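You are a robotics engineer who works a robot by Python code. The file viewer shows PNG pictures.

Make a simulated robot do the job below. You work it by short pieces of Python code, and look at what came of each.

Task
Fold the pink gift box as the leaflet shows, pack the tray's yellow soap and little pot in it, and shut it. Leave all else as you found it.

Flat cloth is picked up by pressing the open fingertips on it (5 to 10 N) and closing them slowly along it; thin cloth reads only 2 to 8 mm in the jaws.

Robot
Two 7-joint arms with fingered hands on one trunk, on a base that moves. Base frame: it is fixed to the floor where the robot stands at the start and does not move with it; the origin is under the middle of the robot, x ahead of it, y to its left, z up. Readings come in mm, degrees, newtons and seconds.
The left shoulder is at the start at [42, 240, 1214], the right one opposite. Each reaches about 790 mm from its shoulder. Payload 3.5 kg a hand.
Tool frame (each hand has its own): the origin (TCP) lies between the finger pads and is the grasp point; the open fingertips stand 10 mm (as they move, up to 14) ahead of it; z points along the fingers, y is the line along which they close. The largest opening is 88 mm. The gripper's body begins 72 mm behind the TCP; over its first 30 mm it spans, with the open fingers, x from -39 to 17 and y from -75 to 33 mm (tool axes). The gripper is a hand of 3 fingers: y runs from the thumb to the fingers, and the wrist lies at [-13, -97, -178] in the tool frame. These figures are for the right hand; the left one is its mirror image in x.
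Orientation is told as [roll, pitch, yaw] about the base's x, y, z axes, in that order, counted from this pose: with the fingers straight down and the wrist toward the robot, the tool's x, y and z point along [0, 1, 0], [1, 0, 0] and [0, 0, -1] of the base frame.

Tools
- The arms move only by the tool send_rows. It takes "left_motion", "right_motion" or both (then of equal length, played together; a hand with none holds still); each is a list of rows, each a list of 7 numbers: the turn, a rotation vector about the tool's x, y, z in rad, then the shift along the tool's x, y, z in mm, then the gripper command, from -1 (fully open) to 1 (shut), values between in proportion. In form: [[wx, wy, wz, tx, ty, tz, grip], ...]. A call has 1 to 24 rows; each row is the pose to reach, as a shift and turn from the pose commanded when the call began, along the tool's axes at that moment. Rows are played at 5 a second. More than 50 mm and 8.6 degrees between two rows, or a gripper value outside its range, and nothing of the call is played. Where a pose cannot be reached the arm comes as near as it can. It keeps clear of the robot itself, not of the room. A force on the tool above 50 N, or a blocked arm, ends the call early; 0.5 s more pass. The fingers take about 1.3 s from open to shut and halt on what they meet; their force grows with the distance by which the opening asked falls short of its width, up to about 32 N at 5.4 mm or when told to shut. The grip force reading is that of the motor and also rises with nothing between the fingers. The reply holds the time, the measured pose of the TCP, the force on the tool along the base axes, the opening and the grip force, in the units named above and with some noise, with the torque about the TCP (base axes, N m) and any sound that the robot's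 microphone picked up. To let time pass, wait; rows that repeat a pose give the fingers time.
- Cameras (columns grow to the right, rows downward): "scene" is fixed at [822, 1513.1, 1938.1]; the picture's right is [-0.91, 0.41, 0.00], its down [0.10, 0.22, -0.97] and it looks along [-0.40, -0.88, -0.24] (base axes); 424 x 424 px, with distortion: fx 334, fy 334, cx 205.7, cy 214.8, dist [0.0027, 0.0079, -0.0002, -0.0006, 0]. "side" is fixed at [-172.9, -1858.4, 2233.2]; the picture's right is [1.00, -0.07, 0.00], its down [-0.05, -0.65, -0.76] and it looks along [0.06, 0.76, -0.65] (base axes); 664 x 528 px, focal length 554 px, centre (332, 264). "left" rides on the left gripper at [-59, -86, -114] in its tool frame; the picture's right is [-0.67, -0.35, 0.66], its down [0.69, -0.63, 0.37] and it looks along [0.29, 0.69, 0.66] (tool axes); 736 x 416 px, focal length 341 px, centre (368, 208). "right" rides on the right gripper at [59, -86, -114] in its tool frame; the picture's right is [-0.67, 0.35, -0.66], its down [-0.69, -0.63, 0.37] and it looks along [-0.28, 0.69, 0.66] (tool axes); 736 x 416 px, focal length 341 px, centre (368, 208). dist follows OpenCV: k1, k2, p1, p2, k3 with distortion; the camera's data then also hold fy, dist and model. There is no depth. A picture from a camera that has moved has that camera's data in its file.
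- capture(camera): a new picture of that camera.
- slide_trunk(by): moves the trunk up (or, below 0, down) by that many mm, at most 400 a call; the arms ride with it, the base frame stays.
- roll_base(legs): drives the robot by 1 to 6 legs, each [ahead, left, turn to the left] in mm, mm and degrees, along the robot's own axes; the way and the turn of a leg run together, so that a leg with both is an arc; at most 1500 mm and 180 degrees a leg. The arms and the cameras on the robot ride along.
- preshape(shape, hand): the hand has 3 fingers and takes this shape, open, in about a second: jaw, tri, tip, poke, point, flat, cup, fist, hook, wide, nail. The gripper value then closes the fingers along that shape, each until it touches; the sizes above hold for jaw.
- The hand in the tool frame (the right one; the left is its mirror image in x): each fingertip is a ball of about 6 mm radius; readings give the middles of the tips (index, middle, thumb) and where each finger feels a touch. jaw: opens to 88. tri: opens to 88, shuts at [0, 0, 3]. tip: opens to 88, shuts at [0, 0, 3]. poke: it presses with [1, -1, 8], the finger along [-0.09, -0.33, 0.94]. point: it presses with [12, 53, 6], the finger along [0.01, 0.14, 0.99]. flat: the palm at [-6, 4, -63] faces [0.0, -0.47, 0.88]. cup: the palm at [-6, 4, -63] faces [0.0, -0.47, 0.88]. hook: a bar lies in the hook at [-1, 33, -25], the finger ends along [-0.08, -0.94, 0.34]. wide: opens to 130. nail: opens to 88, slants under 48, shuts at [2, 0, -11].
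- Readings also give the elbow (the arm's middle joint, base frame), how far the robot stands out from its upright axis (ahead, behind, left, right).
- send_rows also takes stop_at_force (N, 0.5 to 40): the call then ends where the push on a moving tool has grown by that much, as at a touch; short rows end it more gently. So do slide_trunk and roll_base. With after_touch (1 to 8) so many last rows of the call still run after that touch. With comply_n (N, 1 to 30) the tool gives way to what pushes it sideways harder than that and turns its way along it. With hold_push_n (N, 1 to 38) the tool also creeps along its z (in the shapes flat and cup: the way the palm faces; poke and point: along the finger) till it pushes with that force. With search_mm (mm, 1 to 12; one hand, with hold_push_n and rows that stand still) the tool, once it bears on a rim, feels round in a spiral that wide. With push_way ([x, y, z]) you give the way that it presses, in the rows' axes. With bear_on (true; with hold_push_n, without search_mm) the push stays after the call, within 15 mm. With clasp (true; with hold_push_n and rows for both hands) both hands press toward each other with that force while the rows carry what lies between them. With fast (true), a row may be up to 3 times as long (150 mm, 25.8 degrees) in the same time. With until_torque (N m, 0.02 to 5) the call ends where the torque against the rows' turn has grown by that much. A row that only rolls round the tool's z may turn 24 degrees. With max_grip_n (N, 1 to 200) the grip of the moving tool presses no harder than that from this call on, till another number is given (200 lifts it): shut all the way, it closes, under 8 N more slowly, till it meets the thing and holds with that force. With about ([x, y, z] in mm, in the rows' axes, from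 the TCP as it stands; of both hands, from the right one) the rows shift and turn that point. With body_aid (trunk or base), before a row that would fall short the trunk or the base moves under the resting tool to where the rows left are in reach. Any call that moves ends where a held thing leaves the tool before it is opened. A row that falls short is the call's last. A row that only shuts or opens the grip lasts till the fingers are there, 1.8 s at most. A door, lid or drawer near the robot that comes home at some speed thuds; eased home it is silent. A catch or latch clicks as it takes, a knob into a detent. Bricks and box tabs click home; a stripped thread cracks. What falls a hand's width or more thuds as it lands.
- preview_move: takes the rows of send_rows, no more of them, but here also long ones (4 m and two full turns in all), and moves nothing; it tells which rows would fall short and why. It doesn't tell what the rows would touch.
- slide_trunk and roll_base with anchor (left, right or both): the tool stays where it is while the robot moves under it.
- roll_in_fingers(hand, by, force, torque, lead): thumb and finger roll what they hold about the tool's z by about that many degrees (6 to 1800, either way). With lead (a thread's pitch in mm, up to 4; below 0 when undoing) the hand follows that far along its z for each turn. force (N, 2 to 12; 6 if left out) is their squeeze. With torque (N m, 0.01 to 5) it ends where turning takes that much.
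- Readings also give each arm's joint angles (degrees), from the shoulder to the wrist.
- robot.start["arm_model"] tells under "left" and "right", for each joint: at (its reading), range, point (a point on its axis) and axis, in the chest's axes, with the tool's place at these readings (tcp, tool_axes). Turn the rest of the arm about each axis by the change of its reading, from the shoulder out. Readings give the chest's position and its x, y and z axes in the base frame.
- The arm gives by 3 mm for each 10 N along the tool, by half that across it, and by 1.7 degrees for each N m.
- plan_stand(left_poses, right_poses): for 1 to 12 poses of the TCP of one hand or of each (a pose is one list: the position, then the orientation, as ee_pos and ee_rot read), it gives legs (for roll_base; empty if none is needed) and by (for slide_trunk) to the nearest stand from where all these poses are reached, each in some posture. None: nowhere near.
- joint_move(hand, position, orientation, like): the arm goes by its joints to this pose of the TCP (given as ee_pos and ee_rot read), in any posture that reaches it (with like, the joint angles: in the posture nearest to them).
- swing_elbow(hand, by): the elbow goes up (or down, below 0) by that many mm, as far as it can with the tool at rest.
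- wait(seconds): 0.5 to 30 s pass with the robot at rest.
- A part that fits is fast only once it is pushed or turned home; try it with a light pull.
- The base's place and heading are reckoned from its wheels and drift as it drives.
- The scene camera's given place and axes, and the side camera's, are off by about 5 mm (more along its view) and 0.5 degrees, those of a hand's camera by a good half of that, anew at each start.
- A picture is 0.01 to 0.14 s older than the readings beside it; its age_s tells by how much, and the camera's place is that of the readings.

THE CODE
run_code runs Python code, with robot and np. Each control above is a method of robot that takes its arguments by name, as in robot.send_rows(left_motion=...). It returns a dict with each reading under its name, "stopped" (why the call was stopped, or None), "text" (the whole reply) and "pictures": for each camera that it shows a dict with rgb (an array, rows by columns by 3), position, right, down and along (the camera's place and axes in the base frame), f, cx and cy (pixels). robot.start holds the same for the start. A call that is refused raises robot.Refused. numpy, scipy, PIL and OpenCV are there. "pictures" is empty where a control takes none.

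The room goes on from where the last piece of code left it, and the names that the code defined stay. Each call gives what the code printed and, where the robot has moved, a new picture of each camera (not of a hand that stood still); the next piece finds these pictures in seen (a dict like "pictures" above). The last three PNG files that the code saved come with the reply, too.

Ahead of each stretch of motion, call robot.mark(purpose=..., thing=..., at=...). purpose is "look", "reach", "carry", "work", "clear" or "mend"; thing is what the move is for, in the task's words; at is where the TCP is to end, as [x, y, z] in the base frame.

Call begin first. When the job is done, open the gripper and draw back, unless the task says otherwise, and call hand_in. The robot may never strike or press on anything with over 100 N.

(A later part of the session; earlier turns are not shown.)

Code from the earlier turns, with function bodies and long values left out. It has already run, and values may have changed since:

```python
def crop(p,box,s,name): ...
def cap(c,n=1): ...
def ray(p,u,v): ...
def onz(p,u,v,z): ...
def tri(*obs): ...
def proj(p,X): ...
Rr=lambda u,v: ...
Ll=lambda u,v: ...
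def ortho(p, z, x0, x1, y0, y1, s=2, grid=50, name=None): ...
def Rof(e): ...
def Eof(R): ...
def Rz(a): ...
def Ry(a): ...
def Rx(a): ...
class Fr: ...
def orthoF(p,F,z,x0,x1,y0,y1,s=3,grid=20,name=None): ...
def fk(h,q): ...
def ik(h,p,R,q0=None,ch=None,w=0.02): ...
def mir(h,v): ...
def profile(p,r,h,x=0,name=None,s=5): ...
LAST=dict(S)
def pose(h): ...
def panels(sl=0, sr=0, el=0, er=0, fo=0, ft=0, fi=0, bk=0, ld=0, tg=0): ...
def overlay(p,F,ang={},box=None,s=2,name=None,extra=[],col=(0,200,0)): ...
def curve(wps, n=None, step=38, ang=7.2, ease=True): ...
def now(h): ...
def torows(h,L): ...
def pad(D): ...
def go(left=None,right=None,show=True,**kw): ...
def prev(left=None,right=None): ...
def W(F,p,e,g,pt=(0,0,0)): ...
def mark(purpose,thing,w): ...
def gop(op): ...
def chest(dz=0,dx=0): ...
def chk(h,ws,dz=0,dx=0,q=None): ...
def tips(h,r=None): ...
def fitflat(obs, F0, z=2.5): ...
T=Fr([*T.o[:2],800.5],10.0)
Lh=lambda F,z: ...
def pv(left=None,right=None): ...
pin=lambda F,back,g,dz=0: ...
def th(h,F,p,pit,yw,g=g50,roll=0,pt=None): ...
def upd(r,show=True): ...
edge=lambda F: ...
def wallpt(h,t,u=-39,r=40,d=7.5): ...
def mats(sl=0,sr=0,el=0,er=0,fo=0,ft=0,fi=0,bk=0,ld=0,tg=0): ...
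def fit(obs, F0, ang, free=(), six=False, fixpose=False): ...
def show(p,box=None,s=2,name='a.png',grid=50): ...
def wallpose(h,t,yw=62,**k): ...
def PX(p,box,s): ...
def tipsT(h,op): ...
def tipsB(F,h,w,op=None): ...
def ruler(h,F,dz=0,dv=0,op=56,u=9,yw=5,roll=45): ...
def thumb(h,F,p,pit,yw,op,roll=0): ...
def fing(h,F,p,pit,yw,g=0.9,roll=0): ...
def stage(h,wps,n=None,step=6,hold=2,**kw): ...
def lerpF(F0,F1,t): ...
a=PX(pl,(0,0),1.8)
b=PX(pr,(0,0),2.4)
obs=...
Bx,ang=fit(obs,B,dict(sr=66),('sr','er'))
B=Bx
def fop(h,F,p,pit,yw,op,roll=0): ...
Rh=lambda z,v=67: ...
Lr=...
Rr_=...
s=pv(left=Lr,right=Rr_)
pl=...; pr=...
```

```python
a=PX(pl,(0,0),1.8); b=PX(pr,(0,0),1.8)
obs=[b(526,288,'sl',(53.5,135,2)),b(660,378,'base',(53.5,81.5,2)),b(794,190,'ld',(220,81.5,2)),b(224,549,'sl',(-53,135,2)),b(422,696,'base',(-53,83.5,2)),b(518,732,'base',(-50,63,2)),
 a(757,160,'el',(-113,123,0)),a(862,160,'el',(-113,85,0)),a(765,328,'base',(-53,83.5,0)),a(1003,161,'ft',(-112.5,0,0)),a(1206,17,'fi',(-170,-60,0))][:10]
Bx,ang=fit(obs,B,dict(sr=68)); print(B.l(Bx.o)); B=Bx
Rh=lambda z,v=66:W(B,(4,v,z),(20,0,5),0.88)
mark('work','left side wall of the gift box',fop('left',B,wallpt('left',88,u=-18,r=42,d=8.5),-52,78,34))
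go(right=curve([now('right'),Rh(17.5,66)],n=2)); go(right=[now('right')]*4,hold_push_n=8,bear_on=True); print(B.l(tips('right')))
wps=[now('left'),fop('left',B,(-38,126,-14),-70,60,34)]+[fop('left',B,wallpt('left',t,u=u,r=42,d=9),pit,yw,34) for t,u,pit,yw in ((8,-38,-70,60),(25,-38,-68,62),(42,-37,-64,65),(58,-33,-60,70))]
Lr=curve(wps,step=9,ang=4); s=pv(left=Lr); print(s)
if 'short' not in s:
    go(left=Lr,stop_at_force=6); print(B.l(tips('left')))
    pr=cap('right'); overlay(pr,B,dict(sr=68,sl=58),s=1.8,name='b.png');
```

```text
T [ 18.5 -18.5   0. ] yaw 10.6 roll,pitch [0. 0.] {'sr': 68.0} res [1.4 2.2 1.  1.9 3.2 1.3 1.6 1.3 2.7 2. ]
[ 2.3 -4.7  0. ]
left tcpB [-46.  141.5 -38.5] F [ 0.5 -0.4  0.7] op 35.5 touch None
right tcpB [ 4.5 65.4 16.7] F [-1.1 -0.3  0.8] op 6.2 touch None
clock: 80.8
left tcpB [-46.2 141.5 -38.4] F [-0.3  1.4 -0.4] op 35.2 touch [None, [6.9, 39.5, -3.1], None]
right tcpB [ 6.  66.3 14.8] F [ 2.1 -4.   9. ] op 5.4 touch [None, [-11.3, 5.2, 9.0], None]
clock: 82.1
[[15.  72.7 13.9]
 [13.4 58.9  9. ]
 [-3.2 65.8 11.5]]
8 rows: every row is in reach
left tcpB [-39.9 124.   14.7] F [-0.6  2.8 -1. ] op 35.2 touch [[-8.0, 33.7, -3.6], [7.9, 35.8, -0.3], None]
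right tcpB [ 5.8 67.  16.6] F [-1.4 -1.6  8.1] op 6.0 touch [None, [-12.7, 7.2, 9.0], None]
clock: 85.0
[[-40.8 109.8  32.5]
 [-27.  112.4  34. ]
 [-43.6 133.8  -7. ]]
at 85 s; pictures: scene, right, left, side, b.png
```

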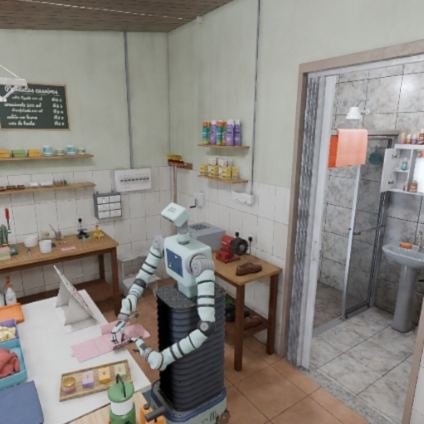

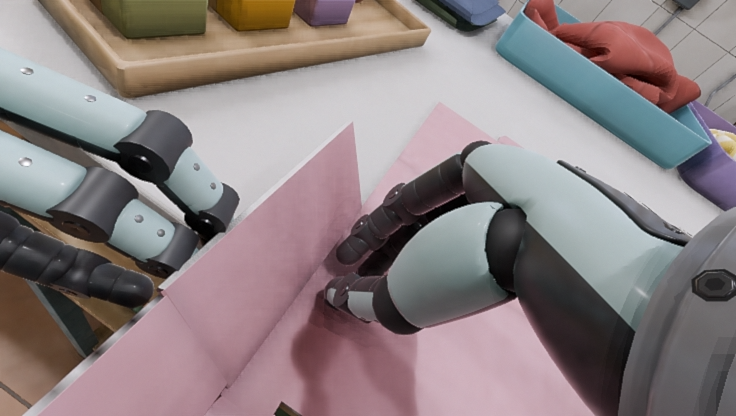

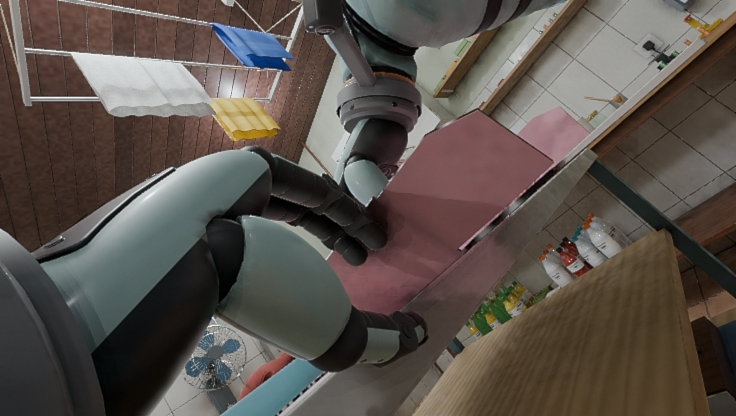

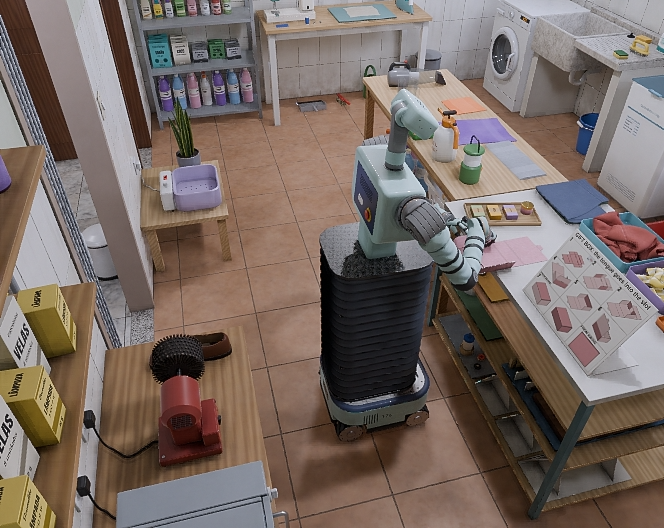

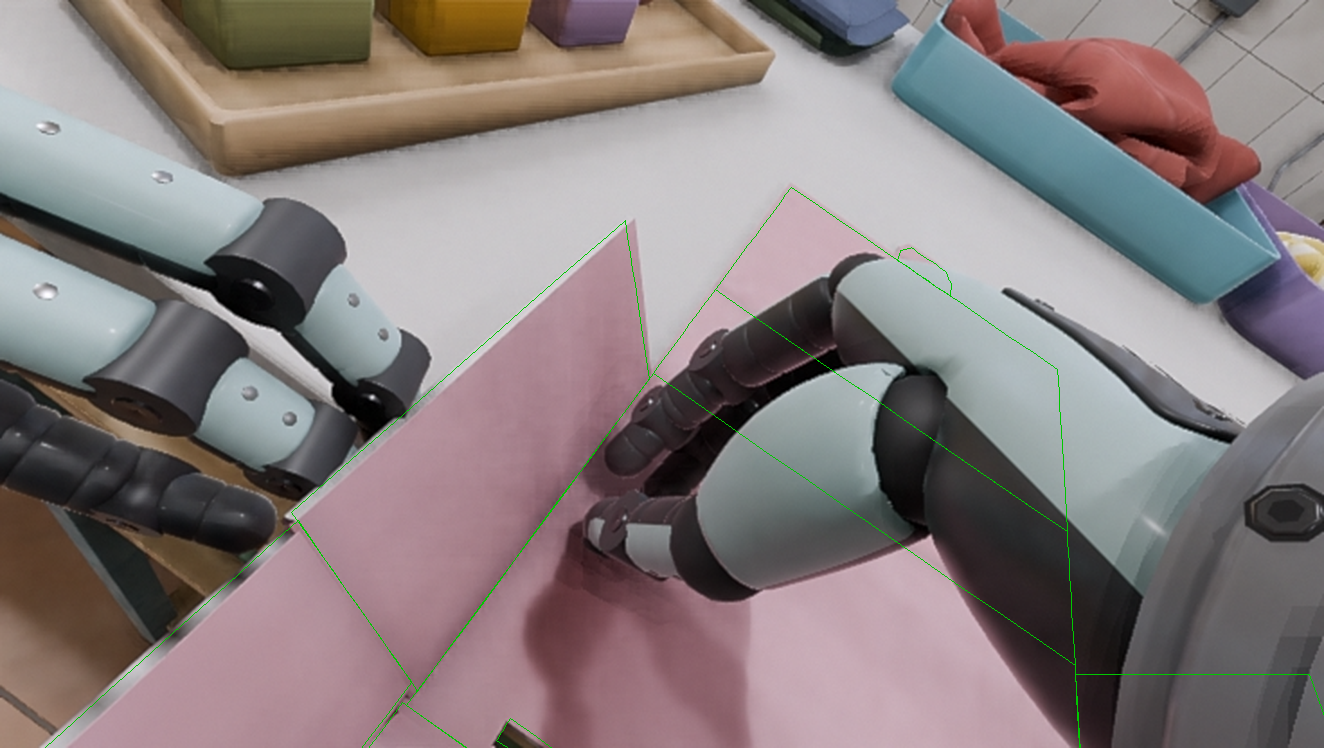

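```python
wps=[now('left')]+[fop('left',B,wallpt('left',t,u=u,r=42,d=9),pit,yw,34) for t,u,pit,yw in ((72,-30,-55,74),(88,-27,-49,78))]
Lr=curve(wps,step=8,ang=4); go(left=Lr+[Lr[-1]],stop_at_force=4.5); print(B.l(tips('left')))
pr=cap('right'); overlay(pr,B,dict(sr=68,sl=88),s=1.8,name='b.png');
```

```text
left tcpB [-31.9 109.1  27.8] F [-0.1  2.2 -1.5] op 34.5 touch [[-8.4, 26.1, 5.7], None, None]
right tcpB [ 6.2 66.6 17.1] F [-0.4 -3.1  7.3] op 5.2 touch [None, [-12.7, 6.6, 9.5], None]
clock: 86.6
[[-33.9  92.   42.7]
 [-18.5  94.1  42.1]
 [-35.3 123.2   8.6]]
at 87 s; pictures: scene, left, side, b.png
```

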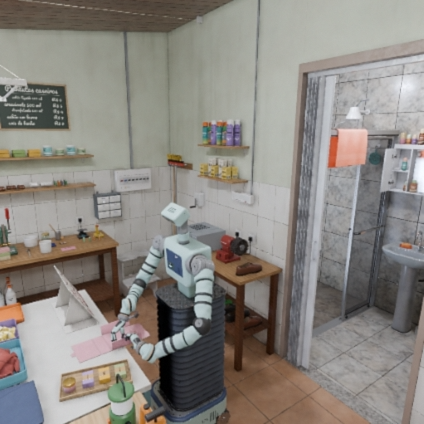

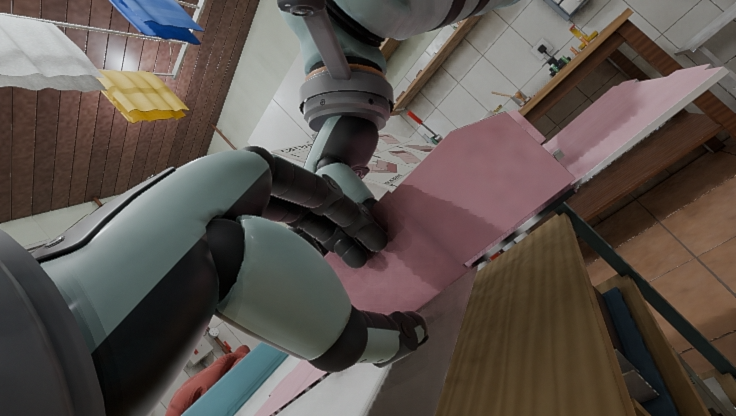

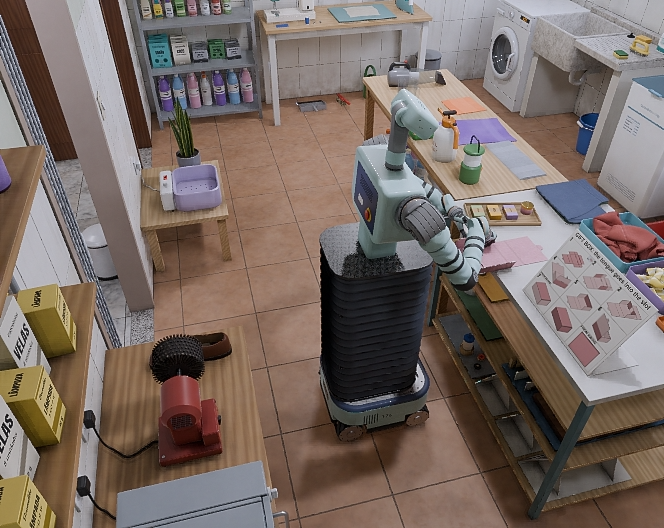

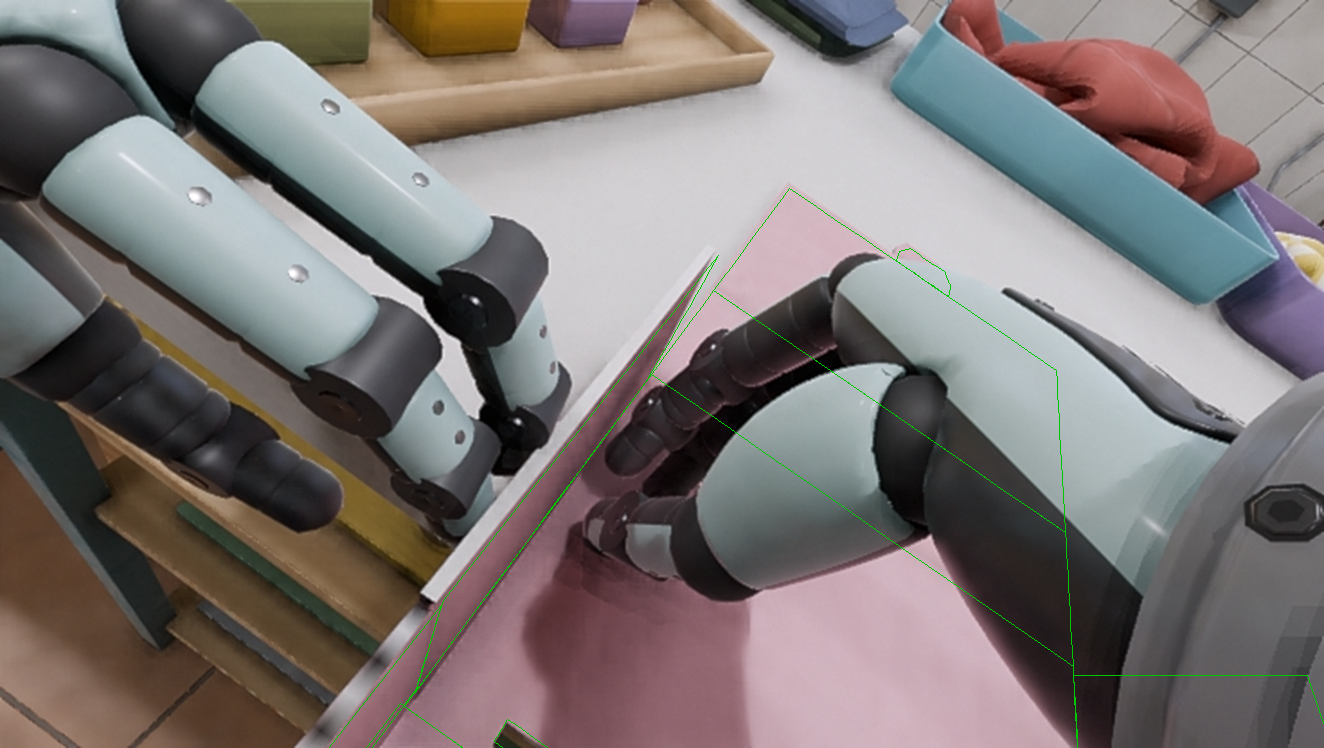

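```python
def sq(h,F,t,pit,u=-12,r=44,d=8,yw=78): return th(h,F,wallpt(h,t,u=u,r=r,d=d),pit,yw,0.88,pt=(-2,8.5,3))
Lr=curve([now('left'),fop('left',B,wallpt('left',66,u=-25,r=43,d=9),-47,76,30),fop('left',B,wallpt('left',48,u=-20,r=44,d=11),-45,75,22),sq('left',B,42,-44,r=46,d=10,yw=75)],step=9)
p,R=pose('right')
Rr_=[now('right')]*3+curve([now('right'),(p+B.R@[0,-14,30],R,0.88),W(B,(-2,-30,80),(8,-12,36),0.88),fing('right',B,(-10,-112,78),-34,68,0.88),fing('right',B,(-12,-124,48),-44,78,0.88),sq('right',B,62,-46,d=9)],step=34)
s=pv(left=Lr,right=Rr_); print(s,len(Lr),len(Rr_))
if 'short' not in s:
    mark('reach','side walls of the gift box',Rr_[-1]); r=go(left=Lr,right=Rr_); print(B.l(tips('left')),B.l(tips('right')))
    pl=cap('left'); overlay(pl,B,dict(sr=66,sl=46),s=1.8,name='a.png')
    pr=cap('right'); overlay(pr,B,dict(sr=66,sl=46),s=1.8,name='b.png');
```

```text
18 rows: every row is in reach 6 18
left tcpB [-17.1 128.6  19.3] F [0.8 0.9 1.3] op 5.0 touch [None, [9.3, 21.2, 1.6], None]
right tcpB [ -15.  -117.3   28.1] F [-0.  -0.8  0.2] op 5.7 touch [None, [-7.5, 26.0, -1.4], None]
clock: 91.4
[[-19.5 118.8  23.3]
 [ -5.6 122.4  22.3]
 [-18.3 132.9  10.5]] [[ -17.9 -107.8   32.9]
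 [  -4.8 -111.    31.2]
 [ -15.2 -121.7   19.3]]
at 91 s; pictures: scene, right, left, side, a.png, b.png
```

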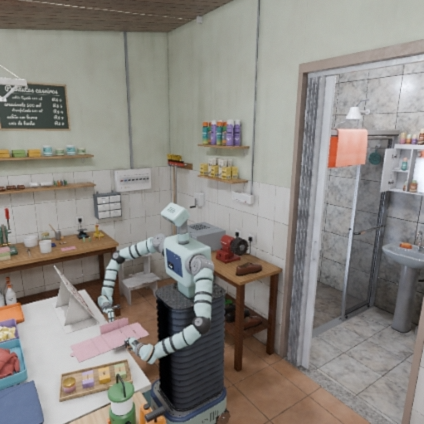

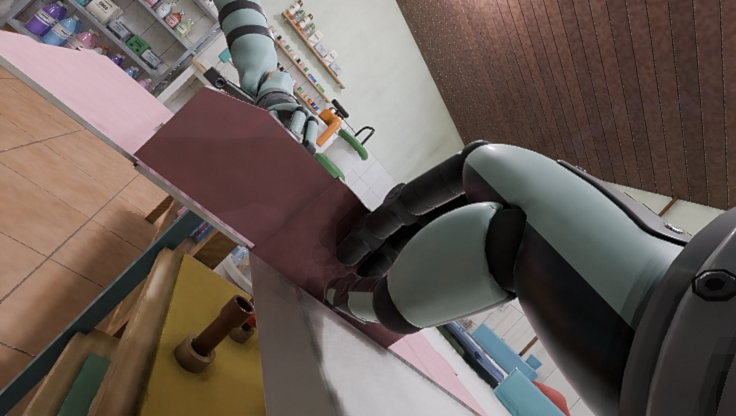

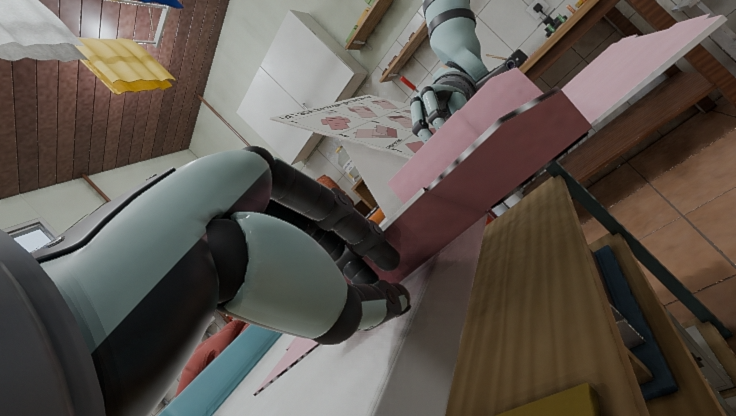

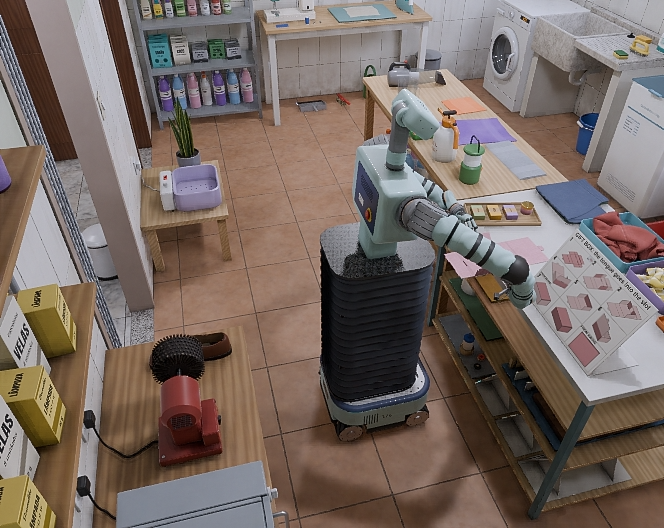

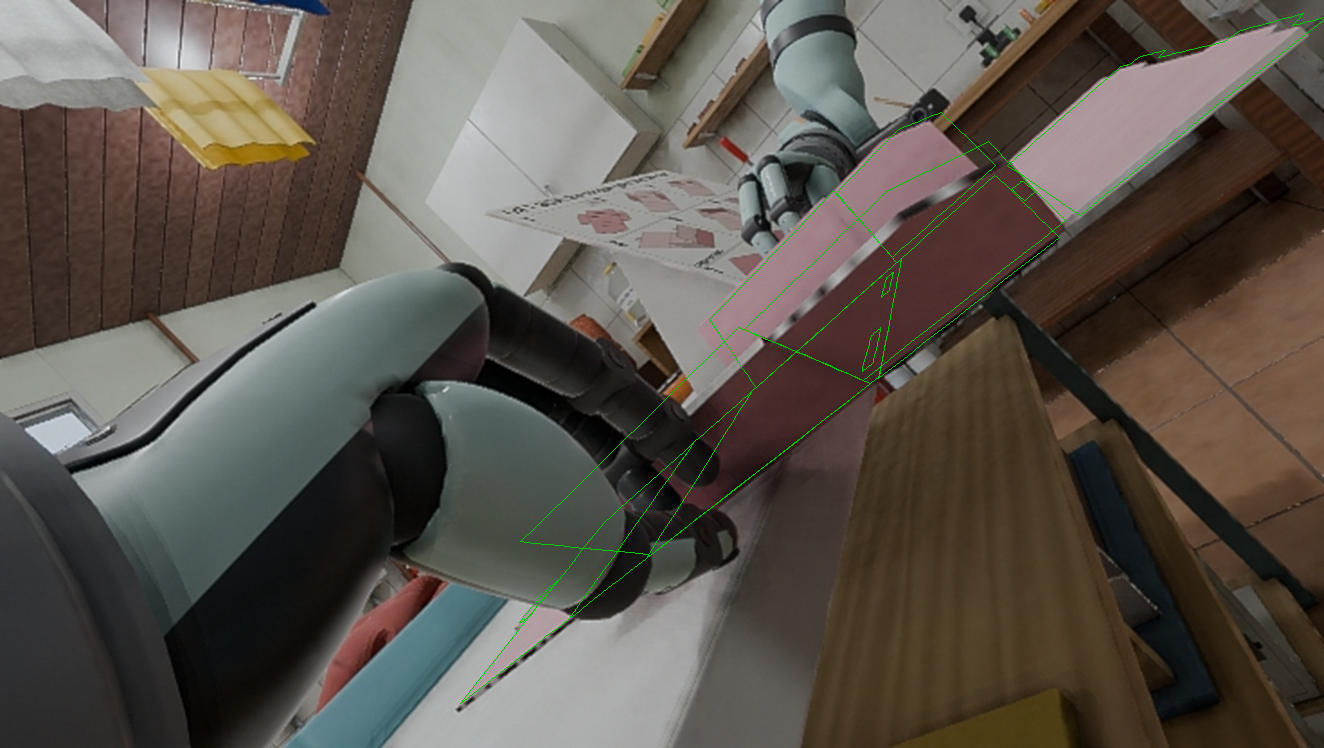

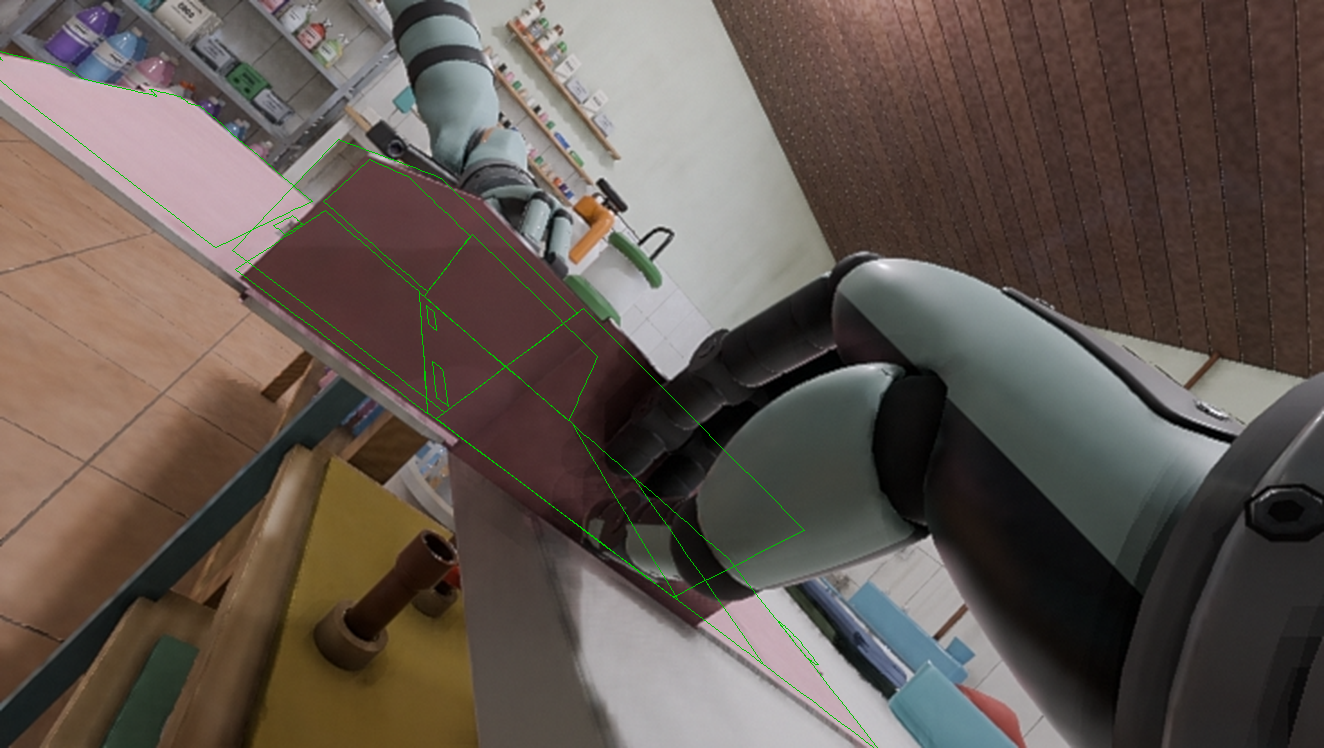

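```python
LB=np.array([660,-384,800.]);LU=np.array([736,-796,800.])-LB;LV=np.array([808,-358,1063.])-LB
def dleaf(X):
    a=np.clip((X-LB)@LU/(LU@LU),0,1); b=np.clip((X-LB)@LV/(LV@LV),0,1); return np.linalg.norm(X-LB-a*LU-b*LV)
def armclear(h='right',w=None):
    q=LAST[h+'_joint angles']; ch=chest()
    if w is not None: q=ik(h,w[0],w[1],q,ch)[0]
    pts=fk(h,q)[2]@ch[1].T+ch[0]; return [round(dleaf(p)) for p in pts[3:]],T.l(pts[3:]).round().tolist()
print(armclear())
B=Fr(B.w([3,-2,0]),B.yaw)
def Fs(dx): return Fr(B.w([dx,0,0]),B.yaw)
for t,pit,dx in((100,-42,10),(125,-33,22),(162,-16,24)): print(t,armclear('right',sq('right',Fs(dx),t,pit,u=-14)))
plan=[(62,78,-48,0),(78,92,-47,3),(94,104,-43,9),(110,115,-38,16),(125,125,-33,22)]
Lr=curve([now('left')]+[sq('left',Fs(dx),tl,pit,u=-14) for tl,tr,pit,dx in plan],n=12,ease=False)
Rr_=curve([now('right')]+[sq('right',Fs(dx),tr,pit,u=-14) for tl,tr,pit,dx in plan],n=12,ease=False)
fin=[(140,-25),(152,-19),(162,-16)]
print(pv(left=Lr+[sq('left',Fs(24),t,p,u=-14) for t,p in fin],right=Rr_+[sq('right',Fs(24),t,p,u=-14) for t,p in fin]))
```

```text
([343, 256, 106, 93], [[-162.0, -426.0, 316.0], [-105.0, -411.0, 241.0], [-23.0, -330.0, 84.0], [-12.0, -276.0, 77.0]])
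100 ([339, 253, 108, 93], [[-149.0, -417.0, 332.0], [-91.0, -393.0, 259.0], [-10.0, -300.0, 109.0], [0.0, -247.0, 99.0]])
125 ([334, 248, 108, 92], [[-131.0, -399.0, 353.0], [-73.0, -370.0, 283.0], [4.0, -269.0, 136.0], [14.0, -218.0, 117.0]])
162 ([327, 245, 118, 113], [[-103.0, -352.0, 390.0], [-48.0, -316.0, 320.0], [13.0, -213.0, 167.0], [21.0, -170.0, 134.0]])
15 rows: every row is in reach
at 91 s; pictures: scene, side
```

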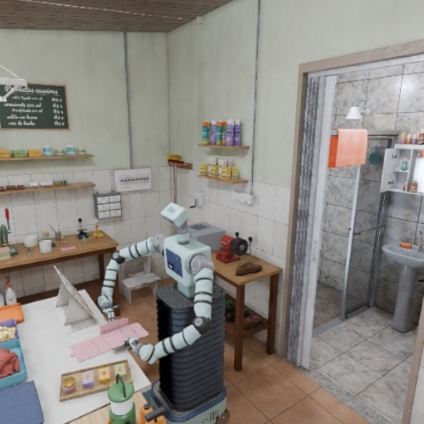

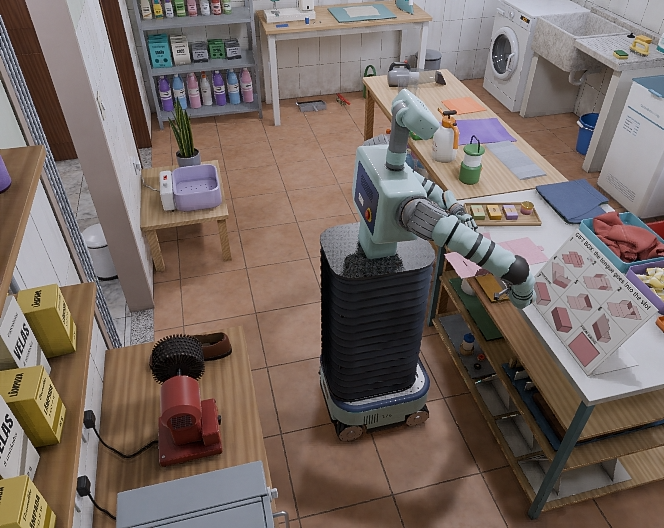

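```python
mark('work','side walls of the gift box',sq('right',Fs(24),162,-16,u=-14))
r=go(left=Lr,right=Rr_,stop_at_force=7); Bn=Fs(22); print(Bn.l(tips('left')),Bn.l(tips('right')))
pl=cap('left'); overlay(pl,Bn,dict(sr=125,sl=125),s=1.8,name='a.png')
pr=cap('right'); overlay(pr,Bn,dict(sr=125,sl=125),s=1.8,name='b.png');
```

```text
left tcpB [ 4.9 72.  39.3] F [-0.9  2.2  1.6] op 4.3 touch [[-8.2, 7.6, 9.8], None, None]
right tcpB [  3.5 -71.   39.8] F [ 0.4 -0.5  1.6] op 5.0 touch [[8.2, 10.2, 9.8], None, None]
clock: 95.0
[[-21.   63.7  41.2]
 [ -5.3  63.8  40.5]
 [-18.4  77.9  31.6]] [[-21.8 -60.9  40.5]
 [ -8.3 -63.8  42.3]
 [-18.9 -77.1  32.1]]
at 95 s; pictures: scene, right, left, side, a.png, b.png
```

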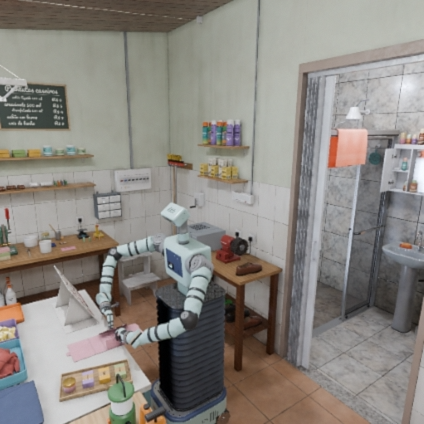

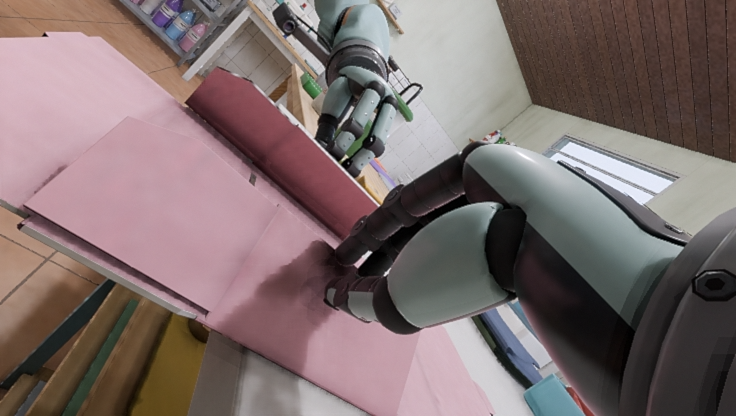

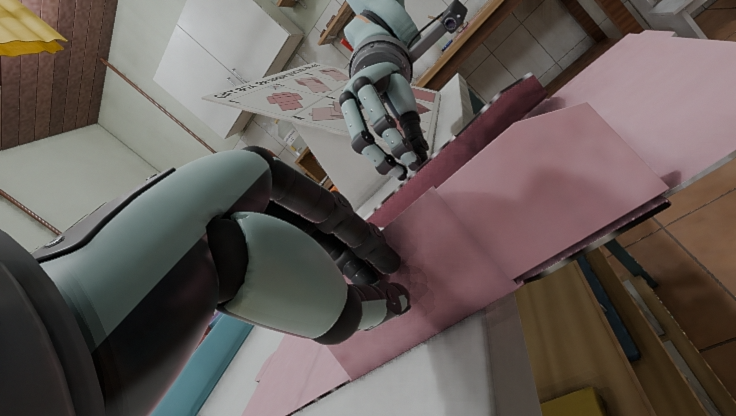

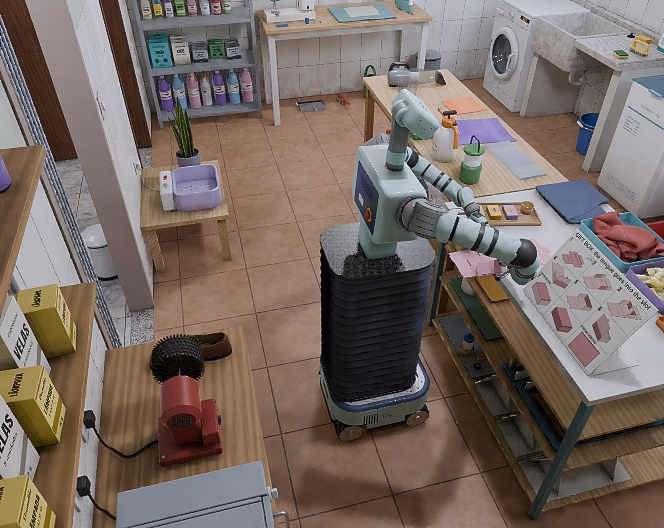

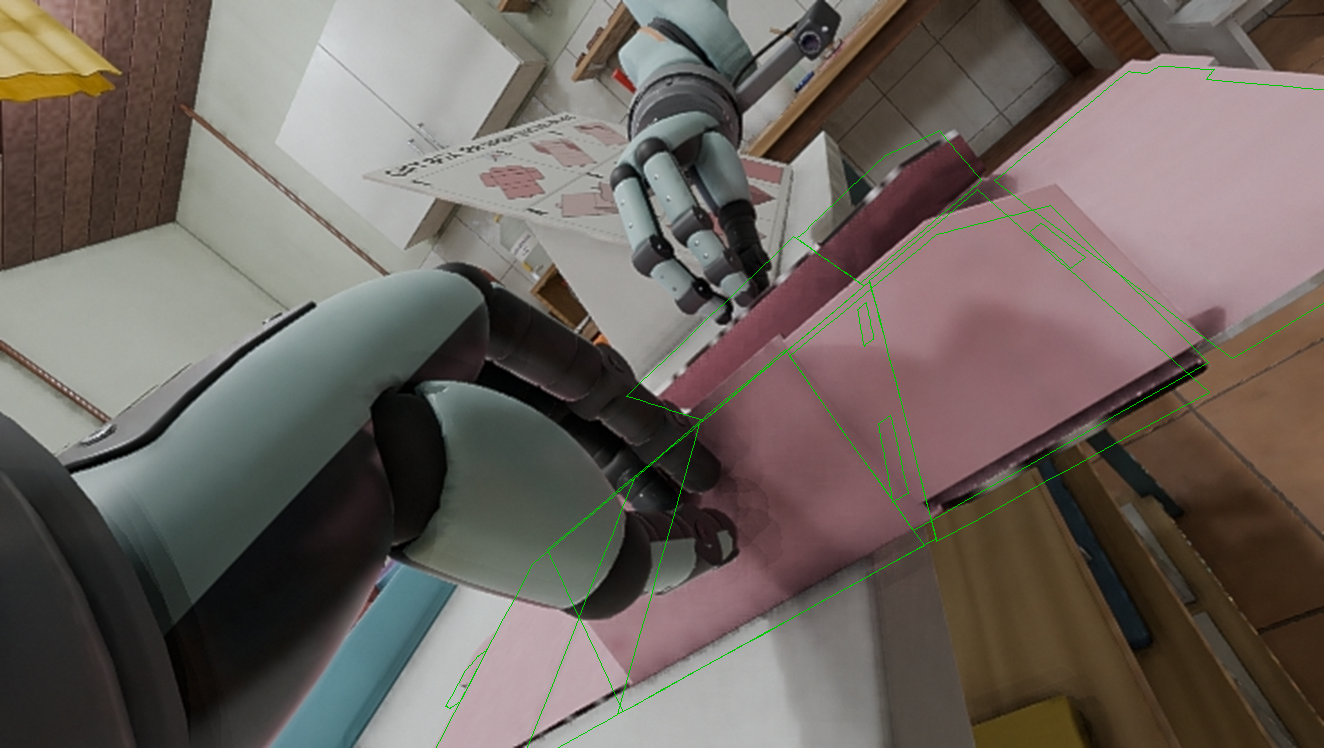

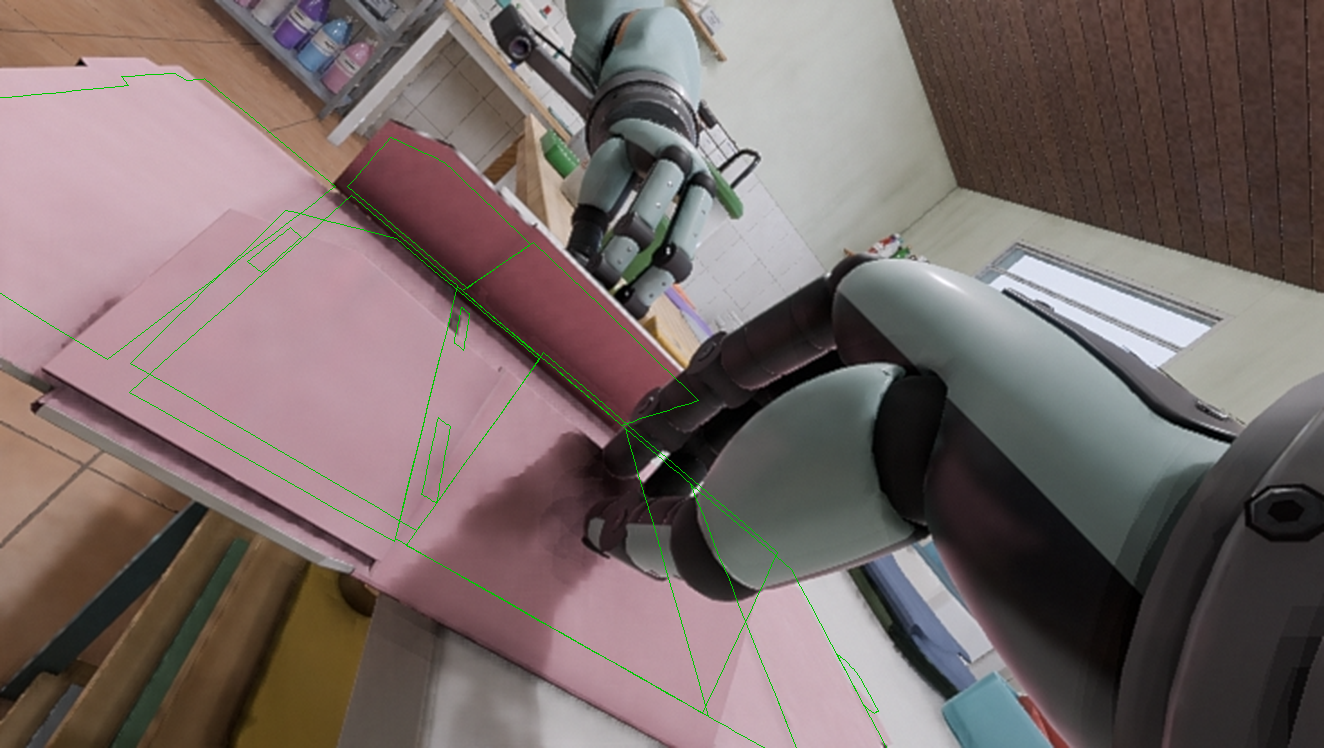

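```python
a=PX(pl,(0,0),1.8); b=PX(pr,(0,0),1.8)
obs=[a(1056,184,'el',(-113,123,0)),a(928,217,'el',(-95,133,0)),a(780,336,'sl',(-53,135,0)),a(1203,339,'el',(-113,85,0)),a(630,683,'sl',(53.5,82,0)),a(953,134,'er',(-113,-123)),a(1130,61,'fi',(-167,-75.5,2)),
 b(229,210,'er',(-113,-123,0)),b(43,371,'er',(-113,-85,0)),b(500,367,'sr',(-53,-135,0)),b(376,562,'er',(-53,-85,0)),b(392,122,'el',(-113,123)),b(451,142,'el',(-95,133)),b(35,407,'fo',(-110,-82.5))]
Bx,ang=fit(obs,Bn,dict(sr=135,sl=115),('sr','sl','er','el'))
print(Bx.l(tips('left')),Bx.l(tips('right')))
```

```text
T [ 39.5 -32.5   0. ] yaw 9.6 roll,pitch [-0. -0.] {'sr': 140.4, 'sl': 110.4, 'er': -2.6, 'el': -1.6} res [2.3 2.3 2.5 1.6 4.3 2.9 1.9 1.8 2.7 1.  2.6 1.2 0.2 3.2]
[[-18.3  75.5  41.2]
 [ -2.6  75.9  40.5]
 [-16.   89.7  31.6]] [[-16.7 -49.1  40.5]
 [ -3.2 -51.7  42.3]
 [-13.6 -65.2  32.1]]
at 95 s; pictures: none, as the robot has not moved
```

```python
B=Bx
Lr=curve([now('left')]+[sq('left',B,t,p,u=-11,r=46,d=8) for t,p in((124,-30),(137,-25),(148,-21))],n=6,ease=False)
Rr_=curve([now('right')]+[sq('right',B,t,p,u=-10,r=r,d=8.5) for t,p,r in((142,-29,45),(146,-24,42),(150,-21,42))],n=6,ease=False)
r=go(left=Lr+Lr[-1:]*2,right=Rr_+Rr_[-1:]*2,stop_at_force=6); print(B.l(tips('left')),B.l(tips('right')))
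pl=cap('left'); overlay(pl,B,dict(sr=150,sl=148),s=1.8,name='a.png')
pr=cap('right'); overlay(pr,B,dict(sr=150,sl=148),s=1.8,name='b.png');
```

```text
left tcpB [-15.9  67.5  41.8] F [-0.7  2.   2.1] op 5.1 touch [[-8.0, 11.7, 9.8], None, None]
right tcpB [-13.4 -60.2  38.5] F [ 0.5 -0.9  2.1] op 5.5 touch [[8.0, 8.5, 9.2], None, None]
clock: 96.6 ; stopped in row 4 (right hand): the force on the tool changed by as much as was asked; the commanded pose now lies on the row's line, as far along as the tool got
[[-18.2  54.7  43.7]
 [ -4.1  59.2  42.3]
 [-17.3  73.8  34.4]] [[-15.9 -50.5  39.3]
 [ -3.2 -52.9  40.3]
 [-14.  -66.8  31.2]]
at 97 s; pictures: scene, right, left, side, a.png, b.png
```

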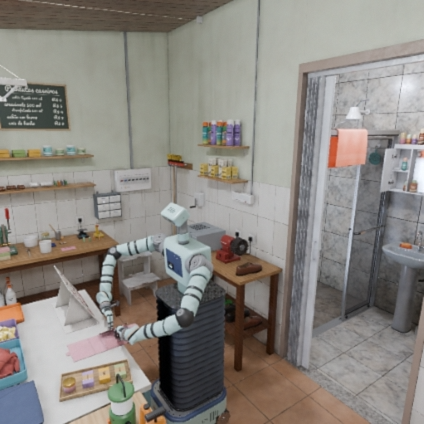

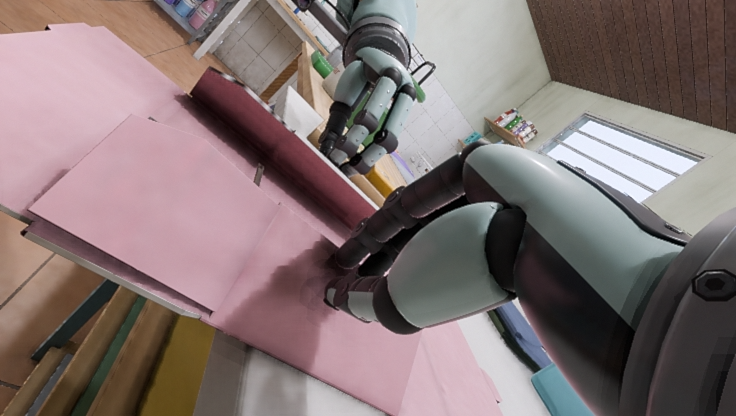

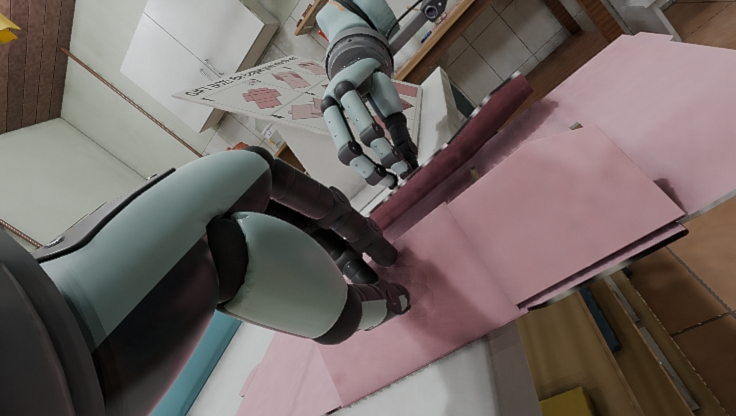

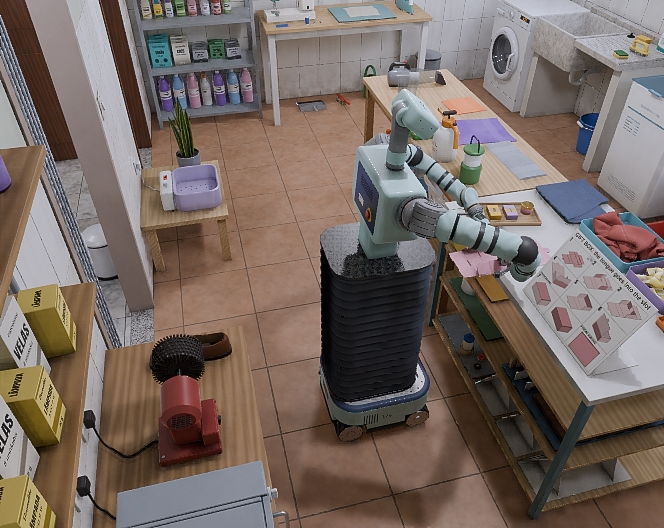

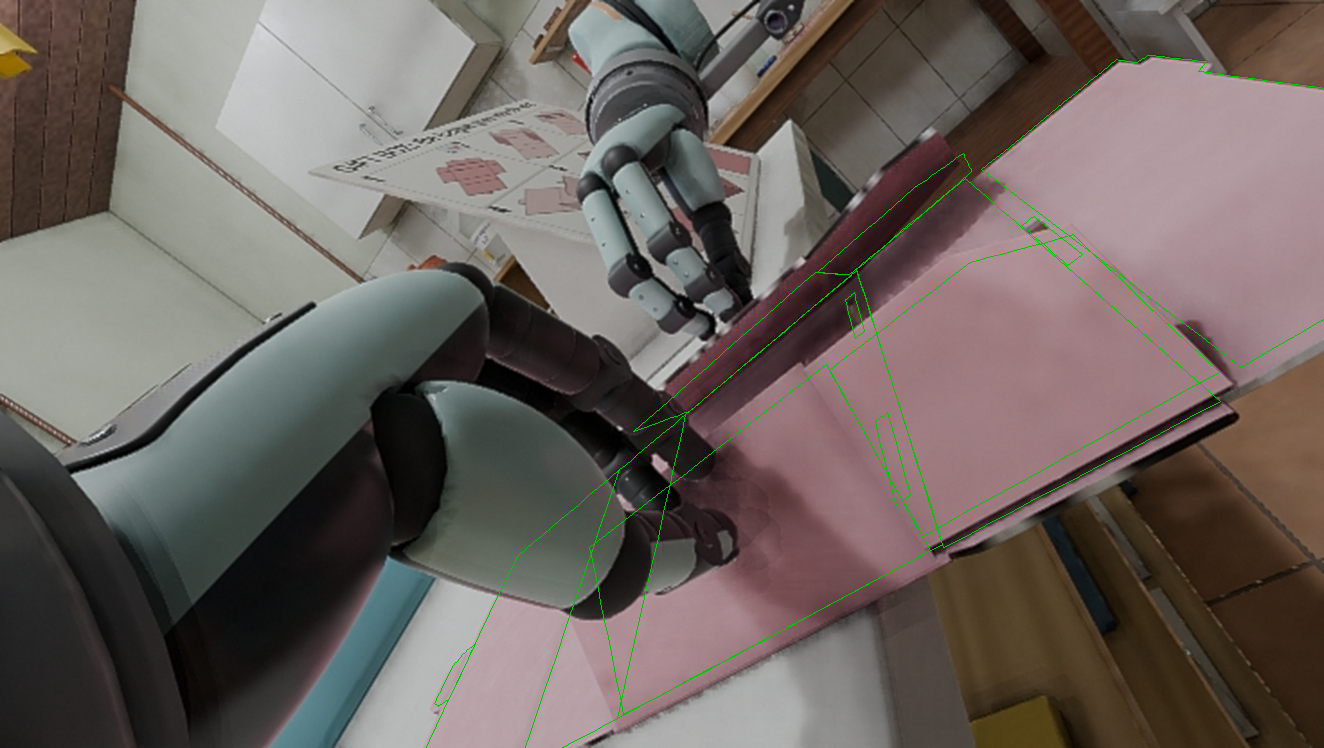

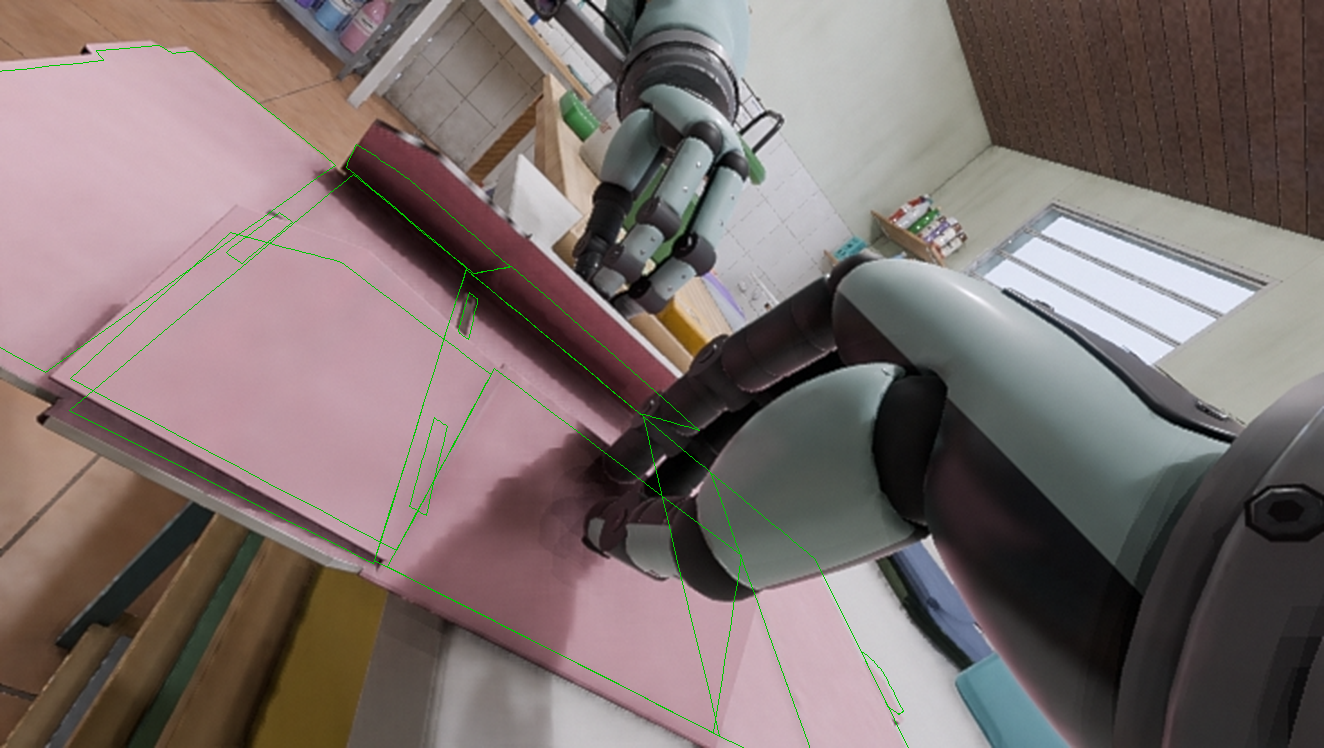

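```python
a=PX(pl,(0,0),1.8); b=PX(pr,(0,0),1.8)
obs=[a(1071,225,'el',(-113,123,0)),a(805,362,'sl',(-53,135,0)),a(1234,384,'el',(-113,85,0)),a(616,731,'sl',(53.5,82,0)),a(931,131,'er',(-113,-123)),a(1118,60,'fi',(-167,-75.5,2)),a(1236,418,'fo',(-110,82.5)),
 b(236,205,'er',(-113,-123,0)),b(50,376,'er',(-113,-85,0)),b(502,364,'sr',(-53,-135,0)),b(388,558,'er',(-53,-85,0)),b(380,121,'el',(-113,123)),b(437,151,'el',(-95,133)),b(42,419,'fo',(-110,-82.5))]
Bx,ang=fit(obs,B,dict(sr=140,sl=130),('sr','sl','er','el'))
print(Bx.l(tips('left')),Bx.l(tips('right')))
```

```text
T [ 38.9 -31.9   0. ] yaw 9.5 roll,pitch [0. 0.] {'sr': 142.1, 'sl': 134.2, 'er': -6.9, 'el': -1.1} res [2.3 2.  2.6 4.6 3.1 1.3 3.2 2.1 3.8 2.5 3.  0.7 1.2 4.5]
[[-17.7  54.1  43.7]
 [ -3.7  58.7  42.3]
 [-16.9  73.3  34.4]] [[-15.2 -51.1  39.3]
 [ -2.5 -53.4  40.3]
 [-13.4 -67.3  31.2]]
at 97 s; pictures: none, as the robot has not moved
```

```python
B=Bx
pL,RL=pose('left')
r=go(left=[(pL+B.R@[0,-1.5,-2.3],RL,0.88),(pL+B.R@[0,-3,-4.6],RL,0.88)],stop_at_force=2.5)
r=upd(robot.wait(seconds=1))
rel=[(125,-28,46,8),(108,-30,47,8),(90,-30,47,9),(70,-30,48,12),(58,-30,52,16)]
Lr=curve([now('left')]+[sq('left',B,t,p,u=-14,r=r,d=d,yw=74) for t,p,r,d in rel],n=9)
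Rr_=curve([now('right')]+[sq('right',B,t,p,u=-14,r=r,d=d,yw=74) for t,p,r,d in rel],n=9)
s=pv(left=Lr,right=Rr_); print(s,armclear('right',Rr_[-1]))
mark('clear','side walls of the gift box',Rr_[-1]); r=go(left=Lr,right=Rr_); print(B.l(tips('left')),B.l(tips('right')))
pl=cap('left'); overlay(pl,B,dict(sr=80,sl=80),s=1.8,name='a.png')
pr=cap('right'); overlay(pr,B,dict(sr=80,sl=80),s=1.8,name='b.png');
```

```text
left tcpB [-14.8  64.4  37.5] F [0.3 1.  3.7] op 4.0 touch [[-7.2, 10.4, 9.5], None, None]
right tcpB [-12.6 -60.1  38.3] F [ 0.  -2.2  2.3] op 5.1 touch [[7.3, 9.1, 9.7], None, None]
clock: 97.4
left tcpB [-14.3  65.1  37.4] F [0.2 1.7 1.4] op 5.2 touch [[-8.8, 7.3, 8.9], None, None]
right tcpB [-12.8 -59.8  38.2] F [-0.5 -3.   1.5] op 6.4 touch [[7.8, 9.6, 10.1], None, None]
clock: 98.4
9 rows: every row is in reach ([363, 276, 130, 106], [[-155.0, -440.0, 368.0], [-97.0, -419.0, 295.0], [-18.0, -332.0, 140.0], [-3.0, -283.0, 119.0]])
left tcpB [-18.1 130.7  33.2] F [0.1 0.1 0.1] op 5.2 touch None
right tcpB [ -19.7 -130.6   34.3] F [-0.2 -0.2  0.2] op 5.7 touch None
clock: 100.6
[[-20.9 121.6  34.6]
 [ -5.7 123.4  33.8]
 [-19.9 136.9  25.8]] [[ -22.  -120.    35.4]
 [  -9.  -123.9   36.2]
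 [ -20.7 -137.    27. ]]
at 101 s; pictures: scene, right, left, side, a.png, b.png
```

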